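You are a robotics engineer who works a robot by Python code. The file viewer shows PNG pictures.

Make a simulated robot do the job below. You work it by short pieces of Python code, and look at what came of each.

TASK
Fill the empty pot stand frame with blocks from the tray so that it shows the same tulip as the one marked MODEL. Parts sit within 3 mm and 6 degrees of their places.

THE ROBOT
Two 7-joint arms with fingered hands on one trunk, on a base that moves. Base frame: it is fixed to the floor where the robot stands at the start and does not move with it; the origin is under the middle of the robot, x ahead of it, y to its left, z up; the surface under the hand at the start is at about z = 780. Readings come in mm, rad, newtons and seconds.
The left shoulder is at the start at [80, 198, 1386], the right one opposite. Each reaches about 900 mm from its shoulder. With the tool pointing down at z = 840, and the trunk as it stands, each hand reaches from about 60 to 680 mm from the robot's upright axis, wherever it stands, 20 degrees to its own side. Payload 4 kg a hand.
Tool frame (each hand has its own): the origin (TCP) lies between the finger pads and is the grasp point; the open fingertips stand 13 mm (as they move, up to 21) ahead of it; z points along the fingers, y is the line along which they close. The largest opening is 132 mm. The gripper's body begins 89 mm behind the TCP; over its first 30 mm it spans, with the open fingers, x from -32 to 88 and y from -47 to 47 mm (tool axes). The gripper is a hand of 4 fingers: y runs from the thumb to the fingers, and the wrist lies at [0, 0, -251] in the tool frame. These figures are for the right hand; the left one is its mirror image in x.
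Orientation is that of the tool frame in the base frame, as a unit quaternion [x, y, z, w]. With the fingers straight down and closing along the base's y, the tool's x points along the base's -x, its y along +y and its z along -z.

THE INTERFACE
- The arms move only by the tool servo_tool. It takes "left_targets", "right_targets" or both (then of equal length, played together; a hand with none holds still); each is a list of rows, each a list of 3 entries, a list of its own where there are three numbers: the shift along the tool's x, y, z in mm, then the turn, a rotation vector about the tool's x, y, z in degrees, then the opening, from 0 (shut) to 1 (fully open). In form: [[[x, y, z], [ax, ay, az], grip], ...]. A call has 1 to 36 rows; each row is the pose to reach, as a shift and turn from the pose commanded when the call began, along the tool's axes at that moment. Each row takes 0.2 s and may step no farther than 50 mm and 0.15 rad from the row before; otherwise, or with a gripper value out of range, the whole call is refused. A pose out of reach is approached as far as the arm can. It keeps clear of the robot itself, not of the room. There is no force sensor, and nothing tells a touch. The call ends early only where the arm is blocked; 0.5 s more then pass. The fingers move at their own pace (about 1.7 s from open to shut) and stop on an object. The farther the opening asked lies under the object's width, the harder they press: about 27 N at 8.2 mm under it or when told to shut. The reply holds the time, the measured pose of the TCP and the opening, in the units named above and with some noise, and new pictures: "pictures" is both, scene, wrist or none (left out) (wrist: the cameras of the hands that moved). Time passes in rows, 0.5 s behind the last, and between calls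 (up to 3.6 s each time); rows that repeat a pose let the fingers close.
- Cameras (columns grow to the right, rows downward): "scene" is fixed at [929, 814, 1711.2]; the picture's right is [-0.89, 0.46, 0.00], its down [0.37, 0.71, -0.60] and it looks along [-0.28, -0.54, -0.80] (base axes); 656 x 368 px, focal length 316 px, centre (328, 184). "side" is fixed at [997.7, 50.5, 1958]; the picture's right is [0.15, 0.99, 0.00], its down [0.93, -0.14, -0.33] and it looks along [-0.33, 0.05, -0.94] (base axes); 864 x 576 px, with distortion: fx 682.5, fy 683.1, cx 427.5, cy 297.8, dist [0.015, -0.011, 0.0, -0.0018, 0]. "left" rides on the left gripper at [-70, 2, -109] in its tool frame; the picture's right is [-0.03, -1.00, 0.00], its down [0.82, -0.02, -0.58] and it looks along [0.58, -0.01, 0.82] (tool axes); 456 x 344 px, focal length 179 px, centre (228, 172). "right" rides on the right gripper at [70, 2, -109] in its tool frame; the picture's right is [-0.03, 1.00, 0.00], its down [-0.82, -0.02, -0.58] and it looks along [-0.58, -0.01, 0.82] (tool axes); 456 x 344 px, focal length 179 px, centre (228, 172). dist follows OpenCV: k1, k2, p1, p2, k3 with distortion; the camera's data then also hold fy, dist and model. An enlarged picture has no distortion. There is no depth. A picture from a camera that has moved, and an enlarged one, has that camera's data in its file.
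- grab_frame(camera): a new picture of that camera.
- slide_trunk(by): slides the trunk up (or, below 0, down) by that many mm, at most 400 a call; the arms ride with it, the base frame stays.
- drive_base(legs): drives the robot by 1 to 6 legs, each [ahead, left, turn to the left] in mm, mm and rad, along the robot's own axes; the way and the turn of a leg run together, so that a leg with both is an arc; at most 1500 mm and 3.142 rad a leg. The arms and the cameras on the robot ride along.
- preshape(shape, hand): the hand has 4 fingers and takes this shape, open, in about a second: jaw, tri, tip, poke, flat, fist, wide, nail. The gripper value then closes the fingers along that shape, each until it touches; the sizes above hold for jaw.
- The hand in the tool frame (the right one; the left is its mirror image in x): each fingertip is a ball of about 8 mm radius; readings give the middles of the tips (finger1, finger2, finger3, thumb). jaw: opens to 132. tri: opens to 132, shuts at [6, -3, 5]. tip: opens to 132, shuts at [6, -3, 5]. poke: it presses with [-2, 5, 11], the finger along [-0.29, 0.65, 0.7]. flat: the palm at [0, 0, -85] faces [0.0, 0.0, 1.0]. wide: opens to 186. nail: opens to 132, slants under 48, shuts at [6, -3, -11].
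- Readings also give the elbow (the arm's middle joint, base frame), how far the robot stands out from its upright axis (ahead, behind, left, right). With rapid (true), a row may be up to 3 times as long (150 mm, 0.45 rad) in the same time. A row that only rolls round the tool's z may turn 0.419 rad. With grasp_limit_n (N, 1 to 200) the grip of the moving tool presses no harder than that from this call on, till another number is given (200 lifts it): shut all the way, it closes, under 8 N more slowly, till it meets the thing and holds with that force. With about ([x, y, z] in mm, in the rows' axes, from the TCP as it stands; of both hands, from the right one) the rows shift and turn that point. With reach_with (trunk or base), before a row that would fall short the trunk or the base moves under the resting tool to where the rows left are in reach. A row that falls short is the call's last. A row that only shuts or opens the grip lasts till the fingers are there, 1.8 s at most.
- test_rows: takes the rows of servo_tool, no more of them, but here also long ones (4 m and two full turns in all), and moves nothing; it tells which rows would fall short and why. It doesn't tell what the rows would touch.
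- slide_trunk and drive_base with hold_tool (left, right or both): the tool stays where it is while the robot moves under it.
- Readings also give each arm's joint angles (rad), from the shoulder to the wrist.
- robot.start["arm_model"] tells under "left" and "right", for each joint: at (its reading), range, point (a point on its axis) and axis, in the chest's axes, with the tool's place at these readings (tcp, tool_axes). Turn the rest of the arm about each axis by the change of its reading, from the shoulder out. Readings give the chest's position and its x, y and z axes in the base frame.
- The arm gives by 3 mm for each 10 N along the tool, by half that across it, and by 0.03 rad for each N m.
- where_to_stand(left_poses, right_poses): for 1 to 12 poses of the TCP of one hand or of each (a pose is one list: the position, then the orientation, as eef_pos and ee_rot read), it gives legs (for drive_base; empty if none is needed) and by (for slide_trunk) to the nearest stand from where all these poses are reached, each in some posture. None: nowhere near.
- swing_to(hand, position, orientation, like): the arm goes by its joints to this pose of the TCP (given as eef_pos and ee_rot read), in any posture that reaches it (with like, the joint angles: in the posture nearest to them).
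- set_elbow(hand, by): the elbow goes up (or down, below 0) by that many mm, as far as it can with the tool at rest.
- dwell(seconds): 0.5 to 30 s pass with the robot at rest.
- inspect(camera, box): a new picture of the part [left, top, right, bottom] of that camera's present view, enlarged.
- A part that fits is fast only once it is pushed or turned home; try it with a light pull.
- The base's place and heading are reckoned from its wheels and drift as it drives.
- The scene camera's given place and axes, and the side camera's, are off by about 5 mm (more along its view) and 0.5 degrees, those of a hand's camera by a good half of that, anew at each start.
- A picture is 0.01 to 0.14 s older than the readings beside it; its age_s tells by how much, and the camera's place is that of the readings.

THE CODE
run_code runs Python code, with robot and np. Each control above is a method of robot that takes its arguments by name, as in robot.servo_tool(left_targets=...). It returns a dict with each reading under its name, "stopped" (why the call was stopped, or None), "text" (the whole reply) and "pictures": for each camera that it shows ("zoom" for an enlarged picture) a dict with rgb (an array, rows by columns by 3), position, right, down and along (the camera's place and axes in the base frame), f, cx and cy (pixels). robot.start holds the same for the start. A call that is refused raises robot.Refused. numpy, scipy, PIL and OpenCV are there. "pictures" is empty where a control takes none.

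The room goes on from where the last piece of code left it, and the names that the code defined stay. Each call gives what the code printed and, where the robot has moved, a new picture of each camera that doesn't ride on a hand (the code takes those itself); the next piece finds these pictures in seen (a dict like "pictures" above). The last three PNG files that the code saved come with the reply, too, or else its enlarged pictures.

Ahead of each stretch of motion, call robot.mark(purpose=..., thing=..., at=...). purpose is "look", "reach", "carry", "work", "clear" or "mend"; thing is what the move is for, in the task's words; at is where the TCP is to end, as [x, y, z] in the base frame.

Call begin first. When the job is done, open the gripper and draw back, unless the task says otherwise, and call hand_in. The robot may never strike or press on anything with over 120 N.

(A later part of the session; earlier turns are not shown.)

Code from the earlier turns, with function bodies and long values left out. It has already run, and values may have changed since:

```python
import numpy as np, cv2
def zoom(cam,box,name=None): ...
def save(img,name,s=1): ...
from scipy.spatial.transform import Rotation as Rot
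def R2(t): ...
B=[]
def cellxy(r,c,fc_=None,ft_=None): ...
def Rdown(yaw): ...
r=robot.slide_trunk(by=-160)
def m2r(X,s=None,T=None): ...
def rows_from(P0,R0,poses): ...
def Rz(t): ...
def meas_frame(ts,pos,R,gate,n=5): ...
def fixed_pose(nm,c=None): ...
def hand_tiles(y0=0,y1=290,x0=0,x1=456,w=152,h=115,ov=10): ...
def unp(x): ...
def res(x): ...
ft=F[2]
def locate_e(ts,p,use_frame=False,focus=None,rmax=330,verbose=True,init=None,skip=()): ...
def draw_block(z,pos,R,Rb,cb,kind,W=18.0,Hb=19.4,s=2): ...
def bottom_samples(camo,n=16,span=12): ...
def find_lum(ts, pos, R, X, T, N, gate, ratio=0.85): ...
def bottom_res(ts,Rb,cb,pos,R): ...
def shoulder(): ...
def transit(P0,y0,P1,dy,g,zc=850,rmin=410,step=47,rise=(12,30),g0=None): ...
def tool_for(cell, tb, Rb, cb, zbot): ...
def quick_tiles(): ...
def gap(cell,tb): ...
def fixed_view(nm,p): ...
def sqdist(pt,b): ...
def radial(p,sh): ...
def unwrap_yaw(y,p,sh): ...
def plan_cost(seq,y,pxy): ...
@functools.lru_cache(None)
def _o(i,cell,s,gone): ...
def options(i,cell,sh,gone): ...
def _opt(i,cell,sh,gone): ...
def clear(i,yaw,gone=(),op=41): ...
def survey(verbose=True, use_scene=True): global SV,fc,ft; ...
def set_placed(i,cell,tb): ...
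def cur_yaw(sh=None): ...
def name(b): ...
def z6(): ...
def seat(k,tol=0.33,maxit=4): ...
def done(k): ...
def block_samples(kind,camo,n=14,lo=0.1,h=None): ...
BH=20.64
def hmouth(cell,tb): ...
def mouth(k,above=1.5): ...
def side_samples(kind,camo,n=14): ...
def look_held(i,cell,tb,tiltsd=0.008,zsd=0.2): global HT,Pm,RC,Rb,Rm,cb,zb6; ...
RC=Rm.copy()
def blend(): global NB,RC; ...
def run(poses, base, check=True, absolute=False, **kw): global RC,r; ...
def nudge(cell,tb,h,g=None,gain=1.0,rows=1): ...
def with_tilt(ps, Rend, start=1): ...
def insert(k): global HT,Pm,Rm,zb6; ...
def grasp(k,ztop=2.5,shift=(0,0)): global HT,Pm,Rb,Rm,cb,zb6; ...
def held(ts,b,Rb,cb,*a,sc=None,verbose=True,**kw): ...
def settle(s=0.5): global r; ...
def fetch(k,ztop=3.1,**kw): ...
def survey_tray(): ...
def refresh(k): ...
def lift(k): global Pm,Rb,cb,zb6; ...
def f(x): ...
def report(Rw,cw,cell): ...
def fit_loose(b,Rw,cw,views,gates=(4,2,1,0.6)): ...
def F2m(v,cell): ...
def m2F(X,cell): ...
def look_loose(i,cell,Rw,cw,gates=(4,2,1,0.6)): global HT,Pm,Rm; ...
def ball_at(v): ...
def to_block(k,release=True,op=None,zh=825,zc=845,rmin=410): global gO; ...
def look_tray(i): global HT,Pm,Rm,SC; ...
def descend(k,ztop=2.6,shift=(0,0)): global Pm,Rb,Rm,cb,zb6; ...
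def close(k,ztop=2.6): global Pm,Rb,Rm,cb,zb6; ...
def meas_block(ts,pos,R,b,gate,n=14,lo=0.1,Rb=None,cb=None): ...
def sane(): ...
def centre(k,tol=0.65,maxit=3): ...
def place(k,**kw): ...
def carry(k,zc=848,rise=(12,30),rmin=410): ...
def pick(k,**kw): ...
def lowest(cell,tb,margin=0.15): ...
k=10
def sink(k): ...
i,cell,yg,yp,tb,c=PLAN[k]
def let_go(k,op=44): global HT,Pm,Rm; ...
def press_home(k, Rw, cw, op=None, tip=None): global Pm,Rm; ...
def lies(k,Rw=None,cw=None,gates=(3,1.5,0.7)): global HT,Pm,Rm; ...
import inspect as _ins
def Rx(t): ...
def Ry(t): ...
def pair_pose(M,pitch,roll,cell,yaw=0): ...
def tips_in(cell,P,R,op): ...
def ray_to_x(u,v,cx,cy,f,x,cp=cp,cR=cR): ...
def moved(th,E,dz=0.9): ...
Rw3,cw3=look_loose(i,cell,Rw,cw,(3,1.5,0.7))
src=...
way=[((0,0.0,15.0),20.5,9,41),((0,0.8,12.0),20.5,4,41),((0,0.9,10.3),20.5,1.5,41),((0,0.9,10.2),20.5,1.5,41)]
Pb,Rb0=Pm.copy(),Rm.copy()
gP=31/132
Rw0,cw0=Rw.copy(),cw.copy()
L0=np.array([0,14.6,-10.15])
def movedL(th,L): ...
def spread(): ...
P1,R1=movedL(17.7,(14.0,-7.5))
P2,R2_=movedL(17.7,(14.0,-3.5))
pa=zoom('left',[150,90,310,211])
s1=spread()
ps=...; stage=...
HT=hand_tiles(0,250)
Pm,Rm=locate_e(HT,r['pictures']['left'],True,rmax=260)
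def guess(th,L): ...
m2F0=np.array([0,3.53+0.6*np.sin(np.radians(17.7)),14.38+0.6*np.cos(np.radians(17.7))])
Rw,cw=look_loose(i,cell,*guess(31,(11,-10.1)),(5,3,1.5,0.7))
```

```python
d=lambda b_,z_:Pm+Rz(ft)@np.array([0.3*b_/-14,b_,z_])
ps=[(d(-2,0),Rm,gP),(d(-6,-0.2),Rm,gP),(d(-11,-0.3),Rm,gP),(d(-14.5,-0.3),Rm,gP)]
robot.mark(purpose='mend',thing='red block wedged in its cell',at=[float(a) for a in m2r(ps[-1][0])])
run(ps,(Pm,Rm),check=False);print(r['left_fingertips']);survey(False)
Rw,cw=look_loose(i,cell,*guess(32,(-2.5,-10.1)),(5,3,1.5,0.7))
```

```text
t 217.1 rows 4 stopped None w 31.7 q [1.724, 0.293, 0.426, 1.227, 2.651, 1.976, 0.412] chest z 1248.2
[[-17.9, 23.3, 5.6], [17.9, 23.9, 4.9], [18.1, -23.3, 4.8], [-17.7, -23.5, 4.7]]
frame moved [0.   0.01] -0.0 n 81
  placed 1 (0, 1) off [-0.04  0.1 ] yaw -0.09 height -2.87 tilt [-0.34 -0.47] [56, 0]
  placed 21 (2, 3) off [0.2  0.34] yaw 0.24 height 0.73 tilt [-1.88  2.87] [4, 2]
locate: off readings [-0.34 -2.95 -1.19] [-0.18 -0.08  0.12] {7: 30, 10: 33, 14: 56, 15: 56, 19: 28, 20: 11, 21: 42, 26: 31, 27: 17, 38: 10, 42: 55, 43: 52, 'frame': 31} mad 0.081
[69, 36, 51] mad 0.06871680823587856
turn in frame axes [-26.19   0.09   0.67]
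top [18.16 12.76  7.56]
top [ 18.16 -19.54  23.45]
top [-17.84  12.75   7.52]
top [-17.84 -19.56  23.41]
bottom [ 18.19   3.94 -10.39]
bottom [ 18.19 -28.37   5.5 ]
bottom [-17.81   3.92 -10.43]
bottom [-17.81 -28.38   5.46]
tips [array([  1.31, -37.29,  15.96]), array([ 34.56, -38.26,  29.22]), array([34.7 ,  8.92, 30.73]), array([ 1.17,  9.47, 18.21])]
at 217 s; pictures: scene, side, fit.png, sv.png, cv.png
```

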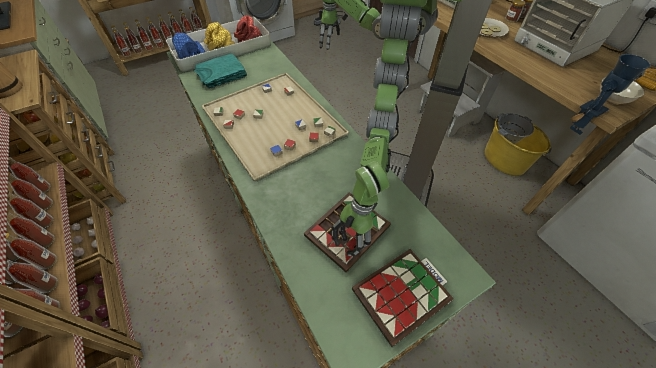

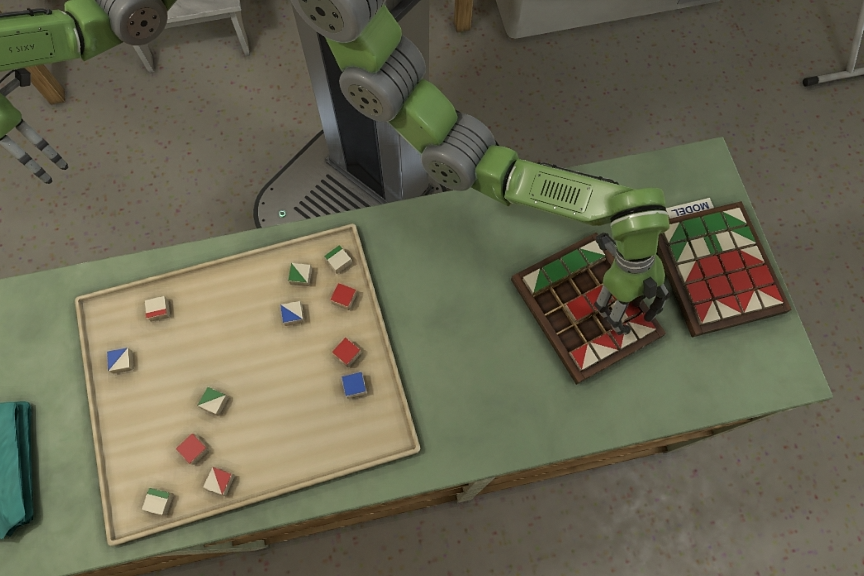

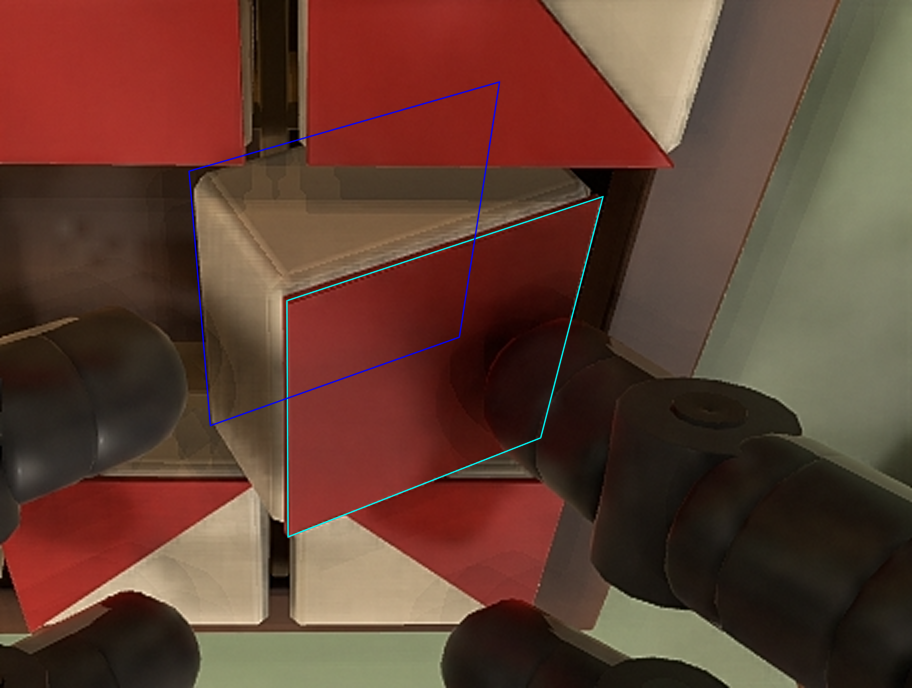

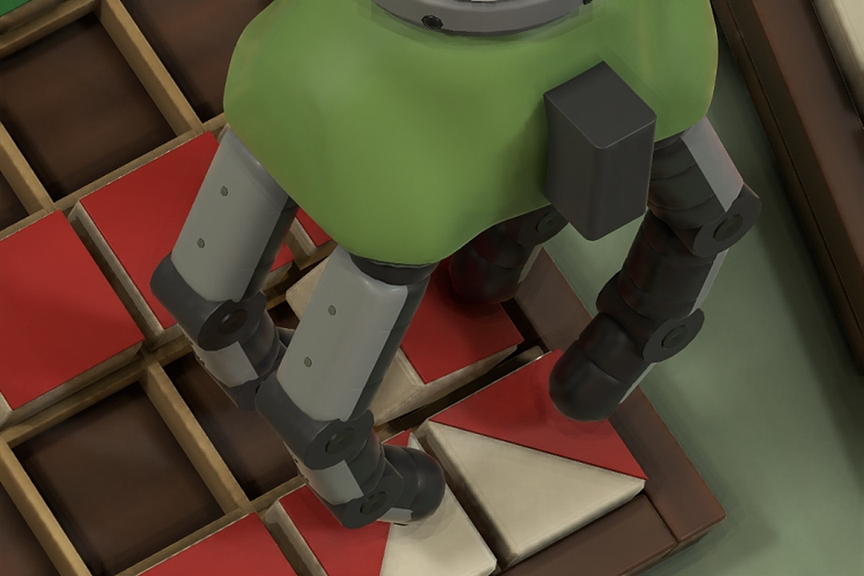

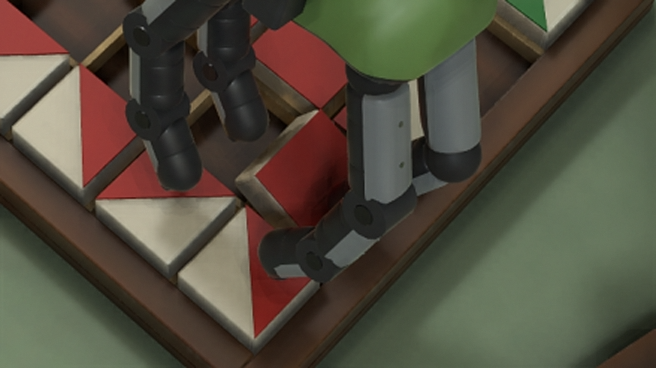

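```python
d=lambda b_,z_:Pm+Rz(ft)@np.array([0,b_,z_])
ps=[(d(-0.8,-0.9),Rm,gP),(d(-3,-1.3),Rm,gP),(d(-5,-1.4),Rm,gP),(d(-5,-0.5),Rm,gP),(d(-4,5),Rm,gP)]
robot.mark(purpose='mend',thing='red block wedged in its cell',at=[float(a) for a in m2r(ps[-1][0])])
run(ps,(Pm,Rm),check=False);print(r['left_fingertips']);survey(False)
Rw,cw=look_loose(i,cell,*guess(32,(-1,-10.4)),(5,3,1.5,0.7))
```

```text
t 218.6 rows 5 stopped None w 29.3 q [1.717, 0.286, 0.438, 1.237, 2.641, 1.995, 0.41] chest z 1248.2
[[-17.9, 23.3, 5.6], [18.8, 24.2, 4.7], [18.1, -23.3, 4.8], [-18.7, -22.7, 6.4]]
frame moved [0.01 0.  ] -0.0 n 80
  placed 1 (0, 1) off [-0.04  0.1 ] yaw -0.09 height -3.07 tilt [-0.31 -0.47] [56, 0]
  placed 21 (2, 3) off [0.2  0.34] yaw 0.24 height 0.0 tilt [0. 0.] [0, 0]
locate: off readings [-1.04 -2.88 -1.55] [-0.18 -0.21  0.01] {7: 28, 10: 29, 14: 56, 15: 56, 19: 20, 20: 11, 21: 42, 26: 29, 27: 14, 38: 19, 42: 56, 43: 52, 'frame': 36} mad 0.076
[73, 41, 43] mad 0.05777889907885378
turn in frame axes [-42.79   0.2    0.71]
top [18.1   7.62  3.8 ]
top [ 18.13 -18.8   28.25]
top [-17.9    7.57   3.79]
top [-17.87 -18.85  28.24]
bottom [ 18.12  -5.96 -10.88]
bottom [ 18.15 -32.38  13.57]
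bottom [-17.88  -6.01 -10.89]
bottom [-17.85 -32.44  13.57]
tips [array([  1.57, -42.03,  20.54]), array([ 35.58, -43.33,  34.31]), array([34.98,  4.17, 35.27]), array([ 1.12,  3.98, 20.77])]
at 219 s; pictures: scene, side, fit.png, sv.png, cv.png
```

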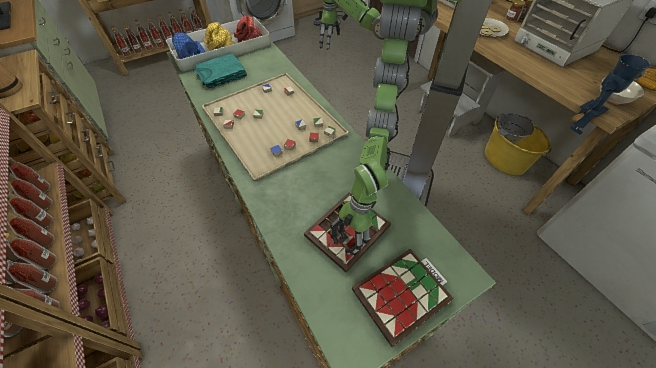

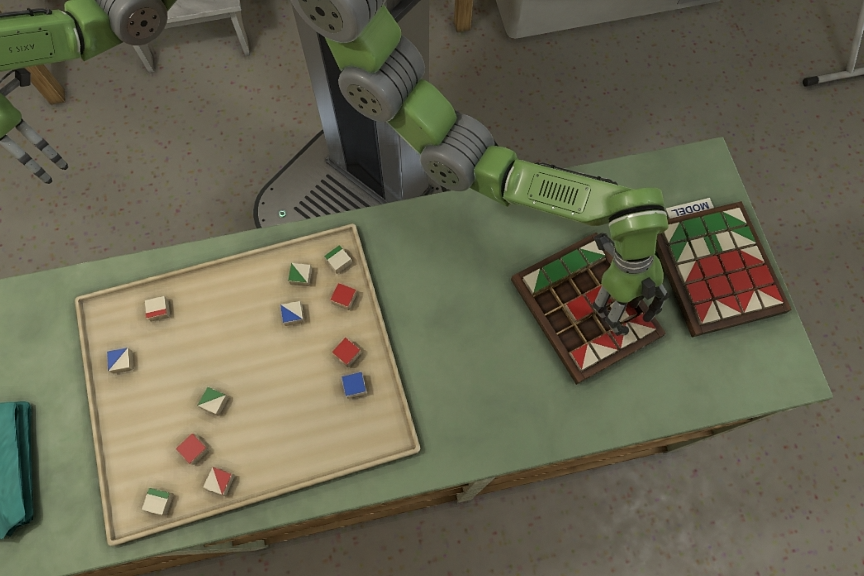

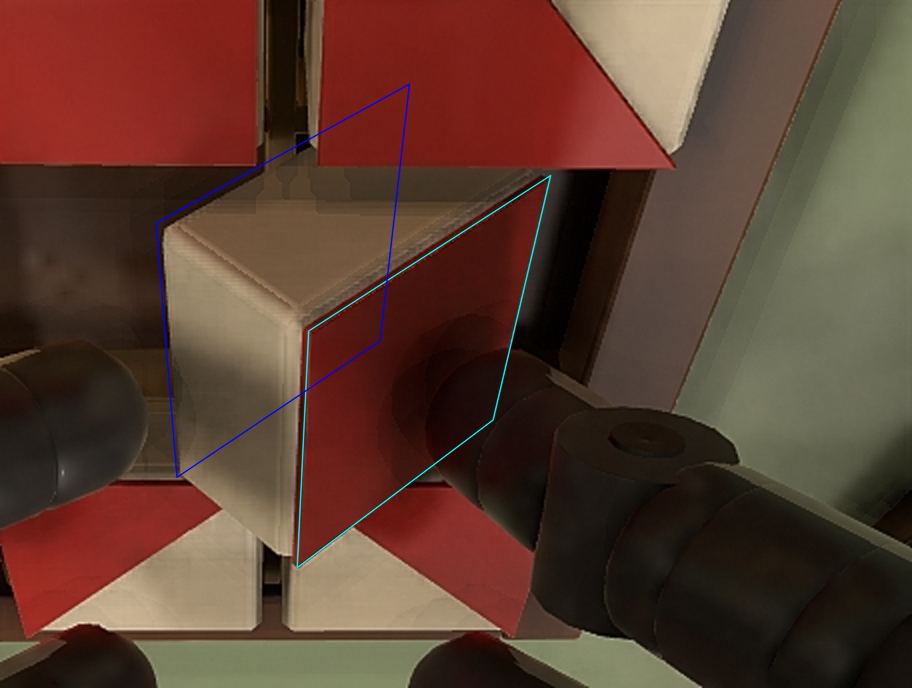

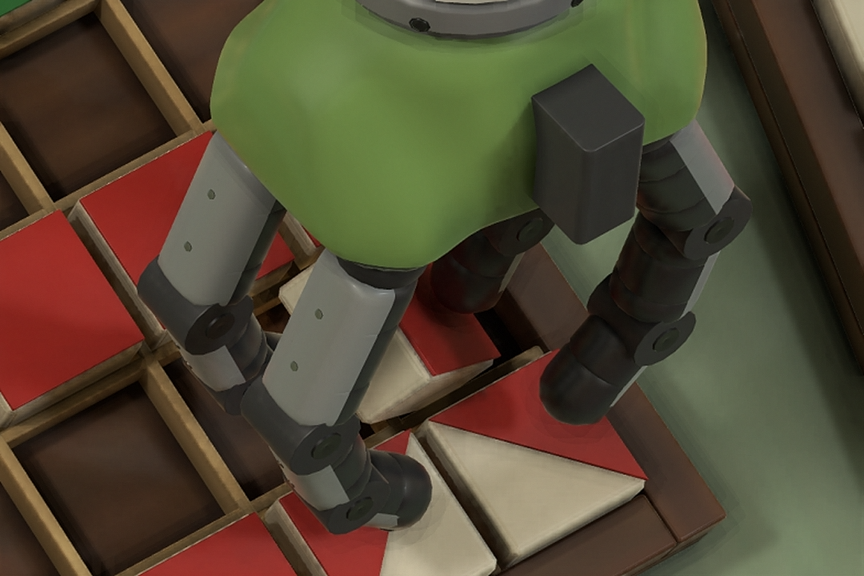

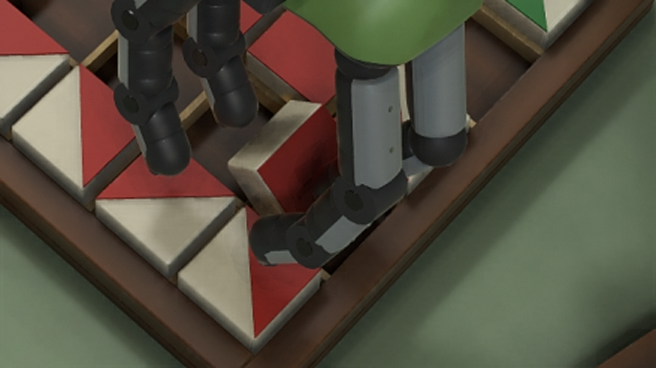

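```python
from scipy.spatial.transform import Slerp
FP_=np.array([18.2,0,4.8])
def far_pose(M,pitch,cell):
    R=Rz(ft-np.pi/2)@Ry(-np.radians(pitch))@Rdown(0);return F2m(M,cell)-R@FP_,R
Ph,Rh=far_pose((0.1,-15.7,31),-3,cell)
sl=Slerp([0,1],Rot.from_matrix([Rm,Rh]));n=13;w=np.ones(n);w[0]=0.15;w[1]=0.7;w[-1]=0.25;u=np.cumsum(w)/w.sum()
ps=[]
for j in range(n):
    R=sl(u[j]).as_matrix();P=Pm+(Ph-Pm)*u[j];op=31+(46-31)*min(1,(j+1)/4)
    low=tips_in(cell,P,R,op)[:,2].min();want=([33,42]+[43]*(n-5)+[41,35,31])[j];P=P+[0,0,want-low];ps.append((P,R,op/132))
ps.append(ps[-1])
for P,R,g in ps[-5:]: print(np.round(tips_in(cell,P,R,g*132),1).tolist())
ext=[(*far_pose((0,-15.7,21),p_,cell),0.3) for p_ in (-3,-20,-39)]
rows=rows_from(Pm,RC,[(P,R@Rm.T@RC,g) for P,R,g in ps+ext]);t=robot.test_rows(left_targets=rows)['text'].split('\n')[0];print(t)
if 'every row' in t:
    robot.mark(purpose='mend',thing='red block wedged in its cell',at=[float(a) for a in m2r(far_pose((0,-15.7,21),-3,cell)[0])])
    run(ps,(Pm,Rm),check=False);Rw,cw=look_loose(i,cell,Rw,cw,(4,2,1,0.6));print(tips_in(cell,Pm,Rm,46),np.degrees(Rot.from_matrix(Rm@Rh.T).as_rotvec()))
```

```text
[[-31.3, 5.6, 43.0], [27.5, 24.8, 46.7], [-20.1, -29.0, 43.7], [38.7, -9.8, 47.4]]
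[[-31.6, 12.5, 41.5], [29.4, 23.2, 43.8], [-25.3, -23.4, 41.0], [35.8, -12.6, 43.2]]
[[-31.1, 19.1, 36.7], [30.8, 21.2, 37.1], [-29.8, -17.3, 35.0], [32.1, -15.1, 35.5]]
[[-30.9, 20.7, 32.9], [31.1, 20.7, 32.9], [-30.9, -15.7, 31.0], [31.1, -15.7, 31.0]]
[[-30.9, 20.7, 32.9], [31.1, 20.7, 32.9], [-30.9, -15.7, 31.0], [31.1, -15.7, 31.0]]
every row is in reach
t 221.6 rows 14 stopped None w 45.2 q [1.676, 0.503, 0.579, 0.717, 2.309, 2.217, -1.29] chest z 1248.2
locate: off readings [-0.67 -3.33 -0.8 ] [-0.24 -0.18  0.06] {3: 8, 7: 27, 8: 27, 10: 27, 14: 56, 15: 34, 19: 24, 20: 42, 21: 36, 'frame': 28} mad 0.054
[96, 96, 40] mad 0.06678231836318933
turn in frame axes [-42.69  -0.32   0.67]
top [18.21  7.6   4.05]
top [ 18.11 -18.87  28.46]
top [-17.79   7.45   3.74]
top [-17.89 -19.02  28.14]
bottom [ 18.4   -5.96 -10.65]
bottom [ 18.29 -32.43  13.76]
bottom [-17.6   -6.11 -10.96]
bottom [-17.7  -32.58  13.44]
tips [array([-30.98,  20.74,  32.84]), array([-31.9, -15.6,  30.8]), array([ 30.2 , -15.  ,  30.79]), array([31.02, 20.61, 31.4 ])]
[[-31.28  20.94  32.95]
 [ 30.72  20.73  32.9 ]
 [-31.4  -15.42  31.1 ]
 [ 30.6  -15.62  31.06]] [-0.1   0.01 -0.19]
at 222 s; pictures: scene, side, fit.png, sv.png, cv.png
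```

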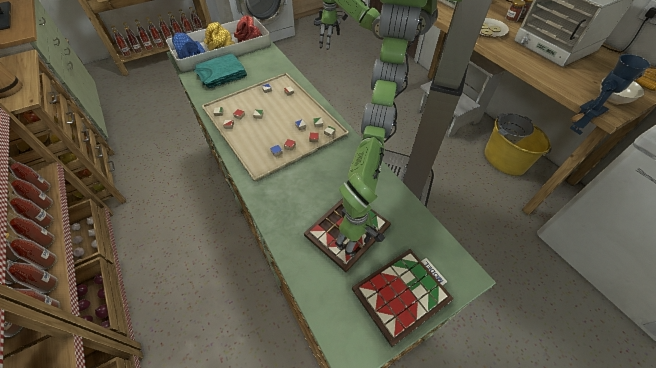

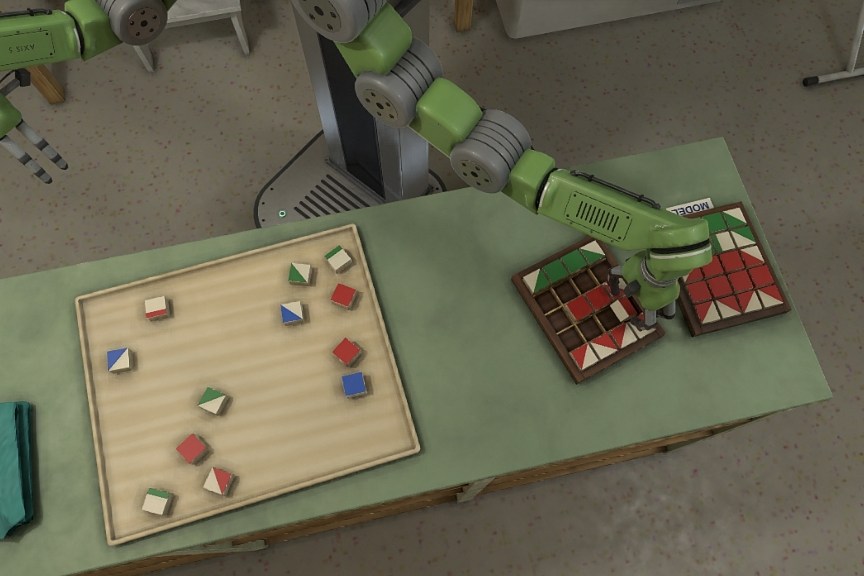

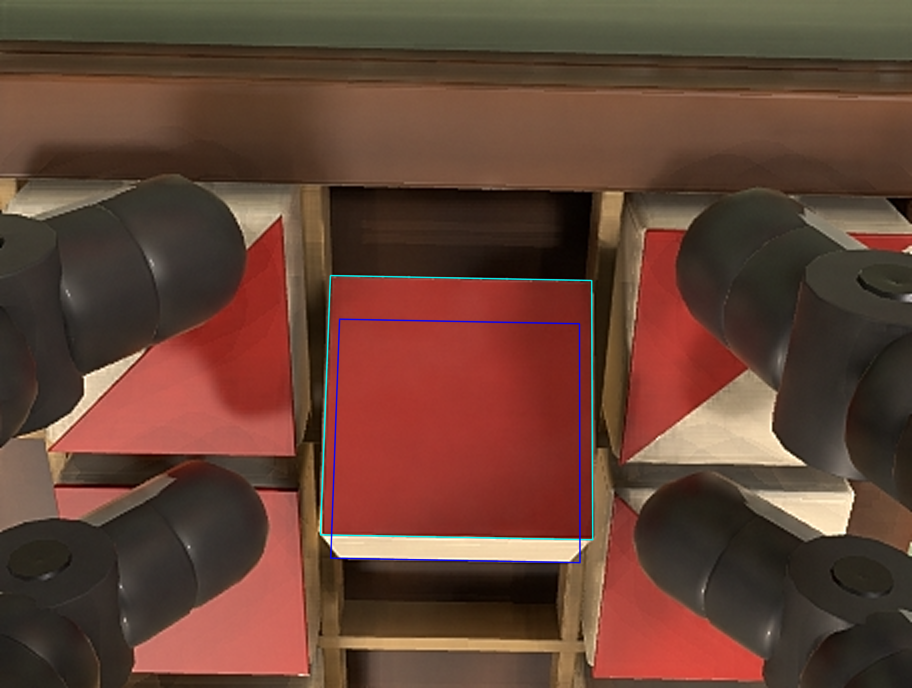

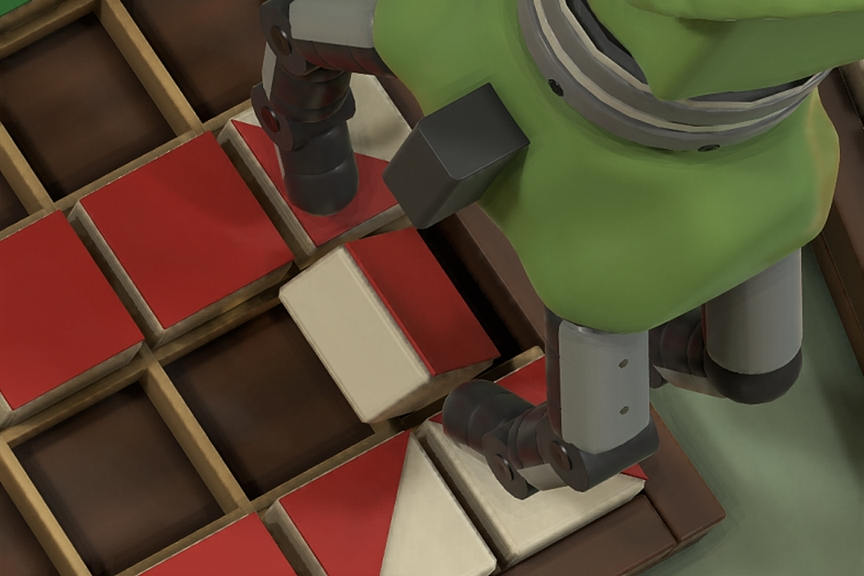

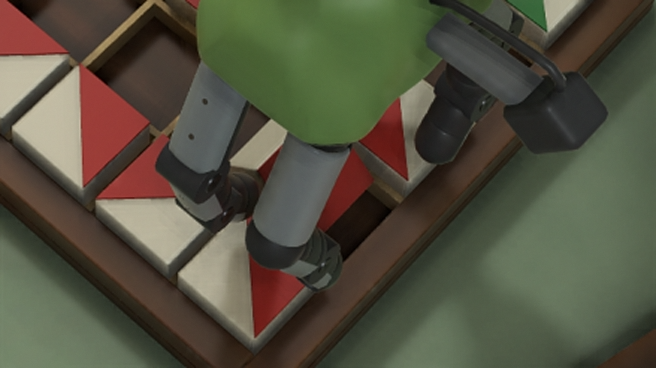

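```python
M0=np.array([0.15,-16.1,21.3]);G,RG=far_pose(M0,-3,cell)
robot.mark(purpose='mend',thing='red block wedged in its cell',at=[float(a) for a in m2r(G)])
run([(Pm+(G-Pm)*u,RG,44/132) for u in (0.45,0.9,1,1)],(Pm,Rm),check=False)
Rw,cw=look_loose(i,cell,Rw,cw,(2,1,0.6));Mw=Pm+Rm@FP_;inb=Rw.T@(Mw-cw);print('pinch point',m2F(Mw,cell),'in block',inb)
gP=33.5/132
if -5.2<inb[2]<-3.2 and abs(inb[0])<0.8 and m2F(Mw,cell)[2]>20.2:
    Mc=m2F(Mw,cell);ps=[(Pm,Rm,gP)]
    for dth,db,dz in ((0.5,0,1.2),(6,0.3,1.6),(13,1,1.6),(20,2.2,1.6),(27,3.8,1.6),(33,5,1.6),(35.7,5.8,1.6),(35.7,5.8,1.6)):
        Q=Rz(ft)@Rx(np.radians(dth))@Rz(-ft);R=Q@Rm;ps.append((F2m(Mc+[-0.1,db,dz],cell)-R@FP_,R,gP))
    Rw1=Q@Rw;cw1=F2m(Mc+[-0.1,5.8,1.6],cell)+Q@(cw-Mw)
    robot.mark(purpose='mend',thing='red block wedged in its cell',at=[float(a) for a in m2r(ps[-1][0])])
    run(ps,(Pm,Rm),check=False);print(r['left_fingertips'])
    Rw,cw=look_loose(i,cell,Rw1,cw1,(4,2,1,0.6));Mw=Pm+Rm@FP_;print('pinch point',m2F(Mw,cell),'in block',Rw.T@(Mw-cw))
```

```text
t 222.5 rows 4 stopped None w 43.1 q [1.672, 0.508, 0.552, 0.719, 2.328, 2.183, -1.264] chest z 1248.2
locate: off readings [-1.35 -0.24 -0.79] [-0.16 -0.07 -0.03] {3: 18, 7: 14, 8: 29, 10: 29, 14: 56, 15: 26, 19: 20, 20: 42, 21: 28, 'frame': 27} mad 0.057
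[96, 87, 43] mad 0.07142826462240312
turn in frame axes [-42.75  -0.4    0.7 ]
top [18.23  7.6   4.03]
top [ 18.12 -18.83  28.47]
top [-17.77   7.42   3.68]
top [-17.88 -19.02  28.11]
bottom [ 18.44  -5.97 -10.65]
bottom [ 18.34 -32.41  13.79]
bottom [-17.56  -6.16 -11.01]
bottom [-17.66 -32.59  13.43]
tips [array([-29.3 ,  20.31,  23.2 ]), array([-29.48, -15.63,  21.18]), array([ 29.63, -15.1 ,  22.1 ]), array([30.1 , 20.86, 21.91])]
pinch point [  0.23 -15.81  21.52] in block [  0.05 -11.11  -3.47]
t 224.7 rows 9 stopped None w 33.5 q [1.414, 0.265, 0.593, 0.929, 1.852, 1.946, -0.948] chest z 1248.2
[[-18.2, 25.0, 5.0], [17.7, 24.5, 4.5], [17.8, -25.1, 4.7], [-17.2, -25.1, 6.3]]
locate: off readings [-1.49 -1.18  0.67] [-0.08 -0.11  0.08] {1: 6, 3: 27, 8: 26, 10: 42, 14: 16, 15: 30, 19: 14, 20: 16, 21: 19, 26: 42, 27: 13, 30: 37, 34: 18, 38: 42, 39: 20, 42: 56, 43: 24, 'frame': 10} mad 0.082
[96, 0, 60] mad 0.05617632991893695
turn in frame axes [-41.43   0.72   0.7 ]
top [18.66 14.1   5.7 ]
top [ 18.8  -12.89  29.52]
top [-17.34  14.17   5.98]
top [-17.2  -12.82  29.81]
bottom [18.52  0.87 -9.3 ]
bottom [ 18.66 -26.12  14.53]
bottom [-17.48   0.94  -9.01]
bottom [-17.34 -26.05  14.81]
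tips [array([-23.7 ,  18.54,  46.2 ]), array([-23.34,  -9.7 ,  24.03]), array([26.26, -9.9 , 23.82]), array([26.4 , 18.33, 44.58])]
pinch point [  1.16 -10.02  23.49] in block [  0.4  -11.79  -3.35]
at 225 s; pictures: scene, side, fit.png, sv.png, cv.png
```

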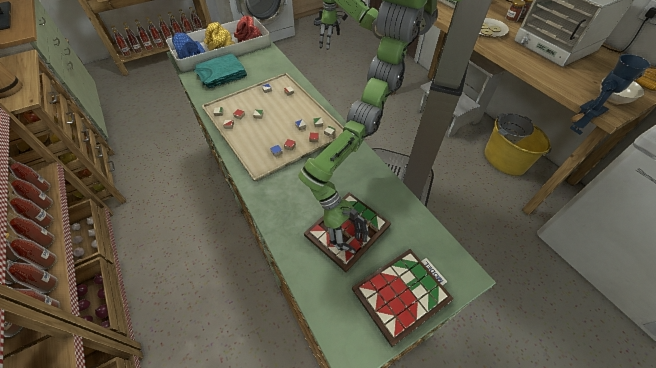

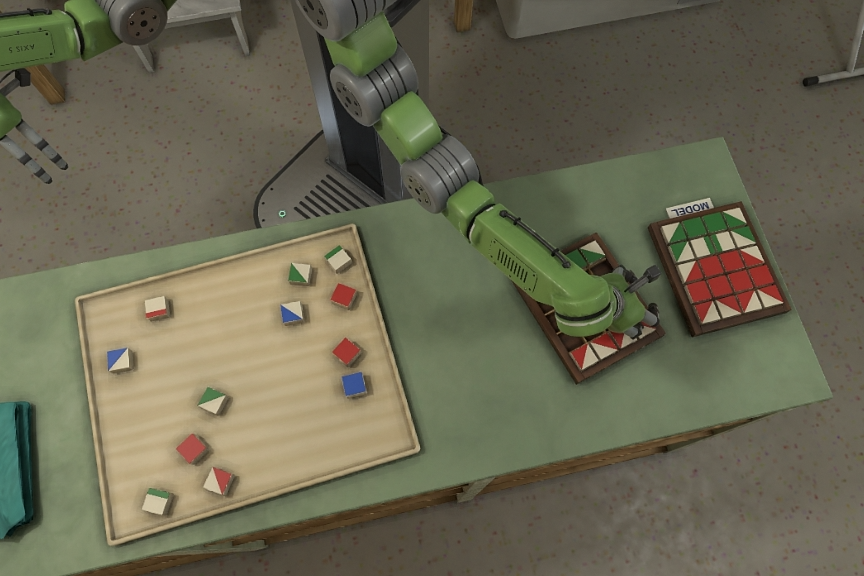

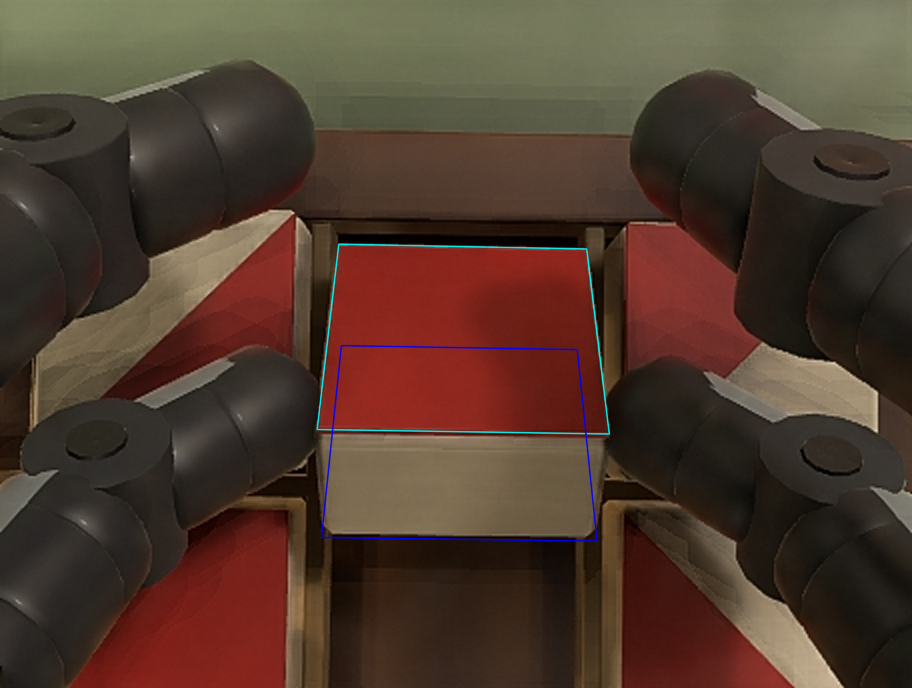

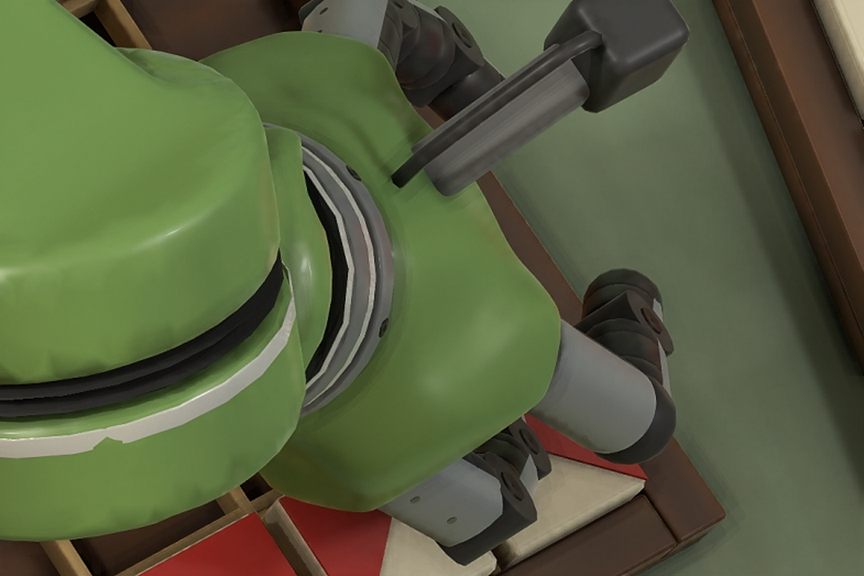

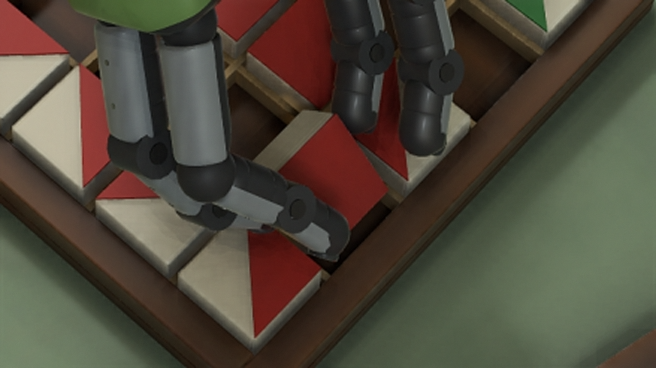

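```python
Mc=m2F(Pm+Rm@FP_,cell);Mw0=Pm+Rm@FP_
way=[(0.45,-10,25),(0.45,-9.5,31),(0.45,-5,37),(0.45,5,38),(0.45,12.5,37.2),(0.45,13.9,36.5)]
ps=[(F2m(M,cell)-Rm@FP_,Rm,gP) for M in way]
robot.mark(purpose='mend',thing='red block wedged in its cell',at=[float(a) for a in m2r(ps[-1][0])])
run(ps,(Pm,Rm),check=False);print(r['left_fingertips'])
Rw,cw=look_loose(i,cell,Rw,cw+F2m(way[-1],cell)-Mw0,(4,2,1,0.6));Mw=Pm+Rm@FP_;print('pinch point',m2F(Mw,cell),'in block',Rw.T@(Mw-cw))
```

```text
t 226.5 rows 6 stopped None w 32.7 q [1.463, 0.283, 0.606, 0.925, 1.869, 1.934, -0.995] chest z 1248.2
[[-18.2, 25.0, 5.0], [17.9, 24.0, 5.1], [18.1, -25.5, 5.6], [-17.2, -25.1, 6.3]]
locate: off readings [ 0.55 -2.83 -0.34] [-0.1  -0.23 -0.03] {3: 8, 10: 22, 15: 36, 19: 20, 21: 19, 26: 42, 27: 56, 30: 42, 31: 18, 34: 42, 35: 29, 38: 42, 39: 42, 42: 56, 43: 56, 'frame': 7} mad 0.093
[96, 0, 57] mad 0.0607555527852509
turn in frame axes [-45.25  -0.05   0.92]
top [17.32 37.28 16.28]
top [17.41 11.93 41.84]
top [-18.67  37.04  16.17]
top [-18.58  11.69  41.73]
bottom [17.46 23.07  2.2 ]
bottom [17.55 -2.27 27.76]
bottom [-18.54  22.84   2.09]
bottom [-18.45  -2.51  27.65]
tips [array([-25.55,  42.52,  58.86]), array([-24.65,  14.46,  36.14]), array([24.85, 14.39, 35.68]), array([24.55, 42.33, 57.28])]
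pinch point [-0.66 13.93 36.21] in block [ -0.07 -12.55  -3.02]
at 227 s; pictures: scene, side, fit.png, sv.png, cv.png
```

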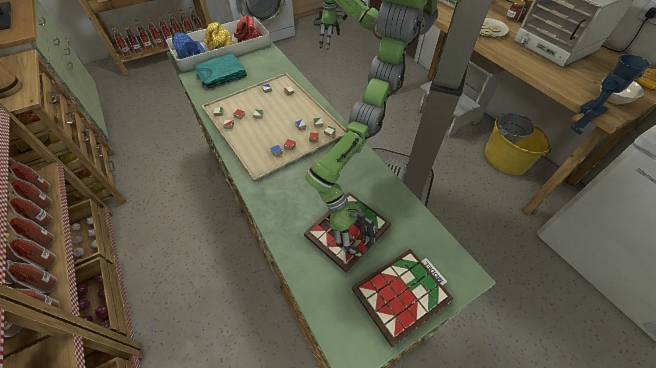

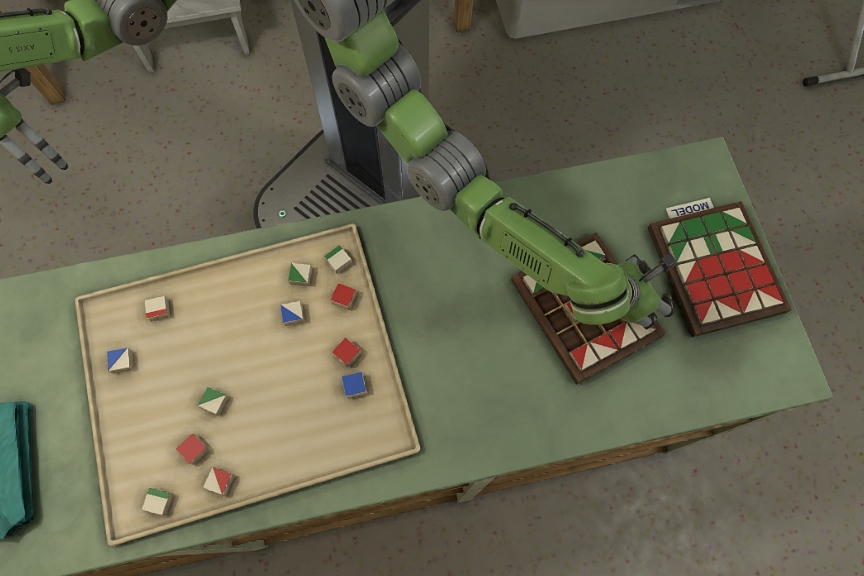

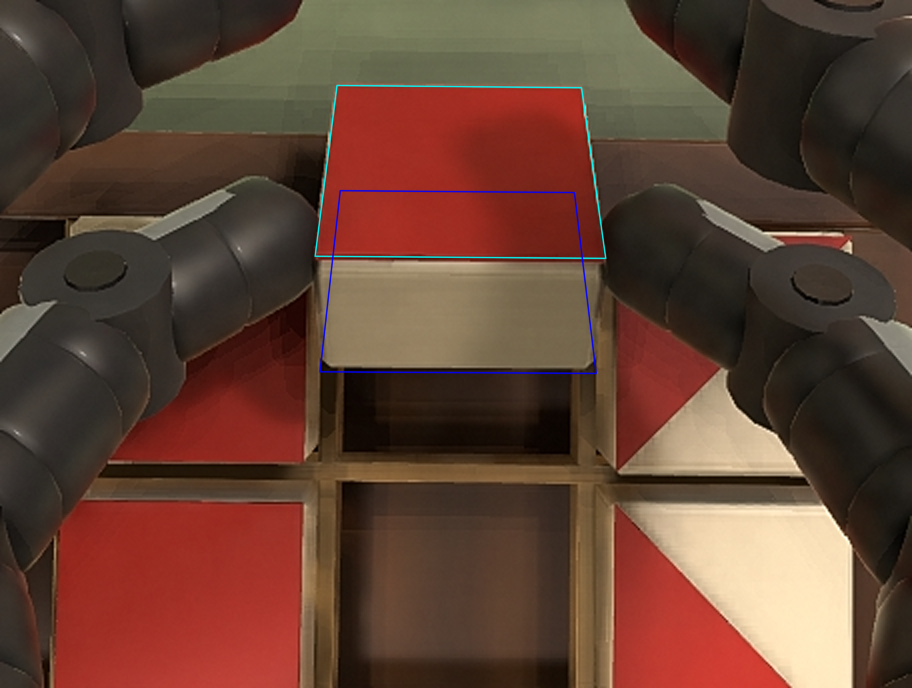

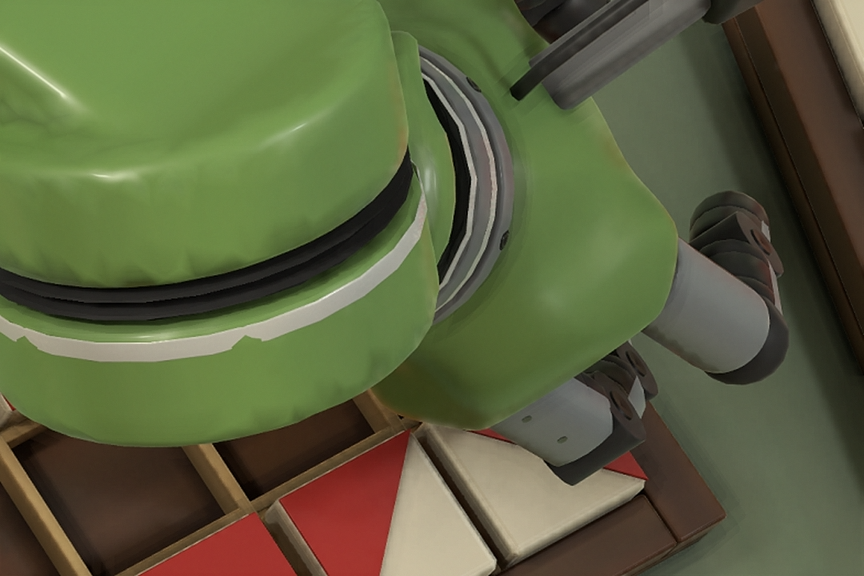

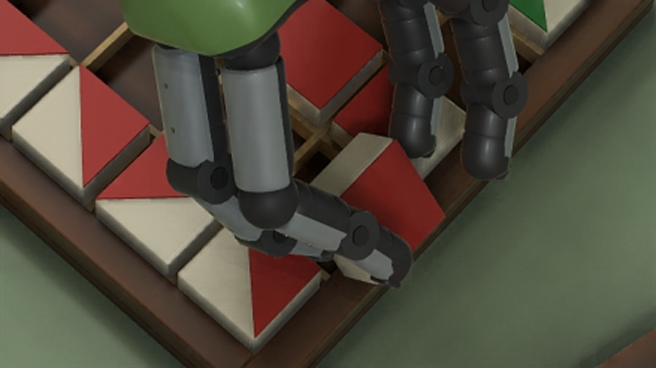

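```python
Mw0=Pm+Rm@FP_;inb=Rw.T@(Mw0-cw);xo,yo=18-inb[1],BH+inb[2]
def Mof(th,Lb):
    t=np.radians(th);return np.array([0,Lb-xo*np.cos(t)+yo*np.sin(t),2.6-1.8*np.sin(t)+xo*np.sin(t)+yo*np.cos(t)])
ps=[]
for th,Lb,p_ in ((42,23.2,-37.5),(35,23.3,-32),(27,23.3,-25),(19,23,-18),(12,22.7,-11),(6,22.3,-5),(3,22,-2.5),(3,22,-2.5)):
    P,R=far_pose(Mof(th,Lb),p_,cell);ps.append((P,R,gP))
print(Mof(3,22))
robot.mark(purpose='mend',thing='red block wedged in its cell',at=[float(a) for a in m2r(ps[-1][0])])
run(ps,(Pm,Rm),check=False);print(r['left_fingertips'])
Q=Rz(ft)@Rx(np.radians(42.2))@Rz(-ft)
Rw,cw=look_loose(i,cell,Q@Rw,F2m(Mof(3,22),cell)-Q@Rw@inb,(4,2,1,0.6));Mw=Pm+Rm@FP_;print('pinch point',m2F(Mw,cell),'in block',Rw.T@(Mw-cw))
```

```text
[ 0.   -7.59 21.7 ]
t 228.5 rows 8 stopped None w 32.7 q [1.689, 0.534, 0.536, 0.696, 2.346, 2.168, -1.265] chest z 1248.2
[[-18.2, 25.0, 5.0], [17.9, 24.0, 5.1], [17.8, -24.1, 6.3], [-17.2, -25.1, 6.3]]
locate: off readings [ 0.2  -2.11 -1.24] [-0.18  0.01 -0.02] {3: 20, 7: 8, 8: 30, 10: 37, 14: 56, 15: 27, 19: 7, 20: 42, 21: 14, 38: 16, 'frame': 25} mad 0.052
[96, 64, 45] mad 0.06344540713972724
turn in frame axes [-1.48  0.98  0.55]
top [17.87 21.21 22.43]
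top [ 17.8  -14.78  23.36]
top [-18.13  21.29  23.04]
top [-18.19 -14.7   23.97]
bottom [17.53 20.69  2.44]
bottom [ 17.46 -15.3    3.37]
bottom [-18.46  20.78   3.05]
bottom [-18.53 -15.21   3.98]
tips [array([-24.69,  28.58,  22.8 ]), array([-23.63,  -7.48,  21.11]), array([24.47, -7.24, 19.86]), array([25.41, 27.73, 21.39])]
pinch point [ 0.37 -7.75 21.37] in block [  0.59 -10.95  -2.7 ]
at 229 s; pictures: scene, side, fit.png, sv.png, cv.png
```

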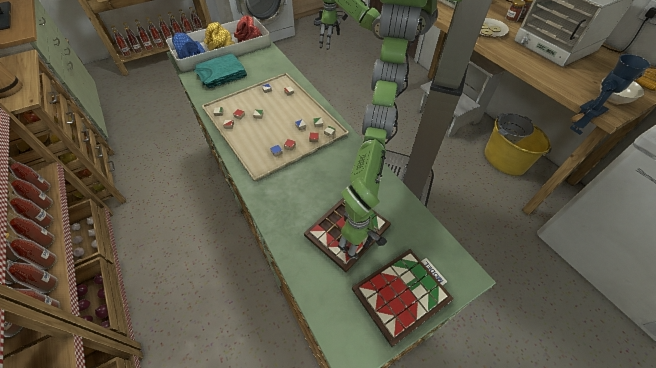

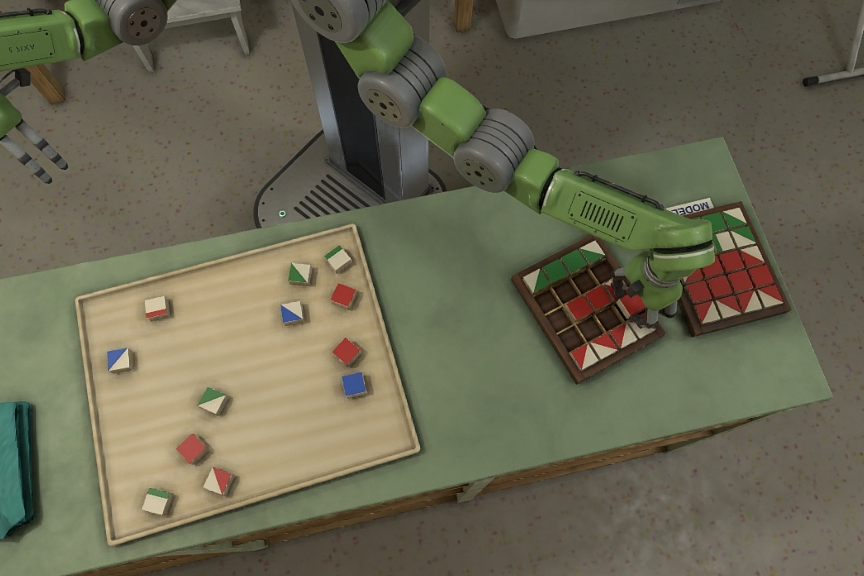

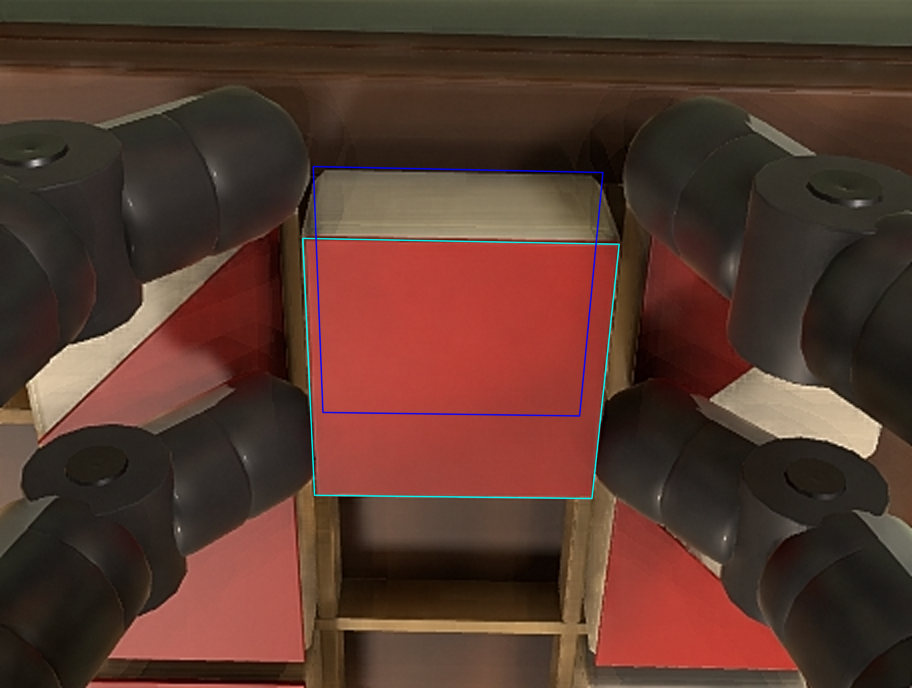

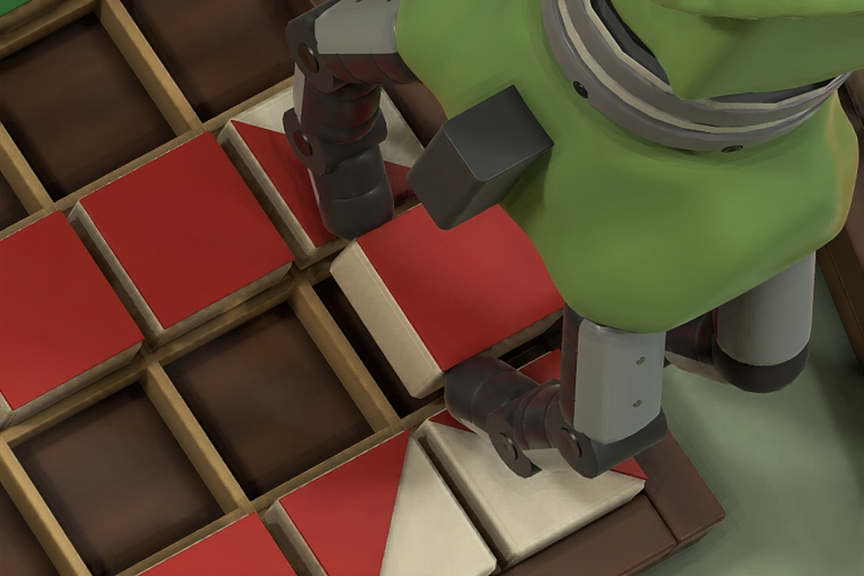

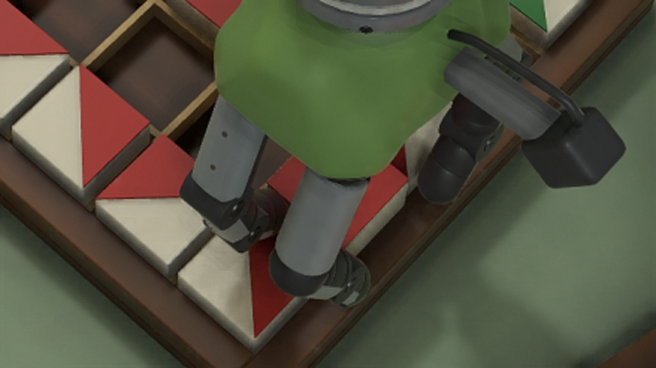

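```python
G=Pm+Rz(ft)@np.array([0.45,-1.4,0.05])
robot.mark(purpose='mend',thing='red block wedged in its cell',at=[float(a) for a in m2r(G)])
run([(G,Rm,gP),(G,Rm,gP),(G,Rm,44/132)],(Pm,Rm),check=False)
ok,Rw,cw=lies(k);print(ok)
```

```text
t 229.5 rows 3 stopped None w 42.7 q [1.686, 0.532, 0.536, 0.698, 2.346, 2.168, -1.262] chest z 1248.2
locate: off readings [-0.01 -1.8  -0.95] [-0.08 -0.08  0.06] {3: 17, 7: 8, 8: 27, 10: 42, 14: 56, 15: 28, 19: 18, 20: 42, 21: 26, 38: 14, 'frame': 25} mad 0.052
[44] mad 0.009984322204317731
   lies at [0.51 0.62 2.44] lean [-1.19 24.75]
False
at 229 s; pictures: scene, side, drop.png, cv.png
```

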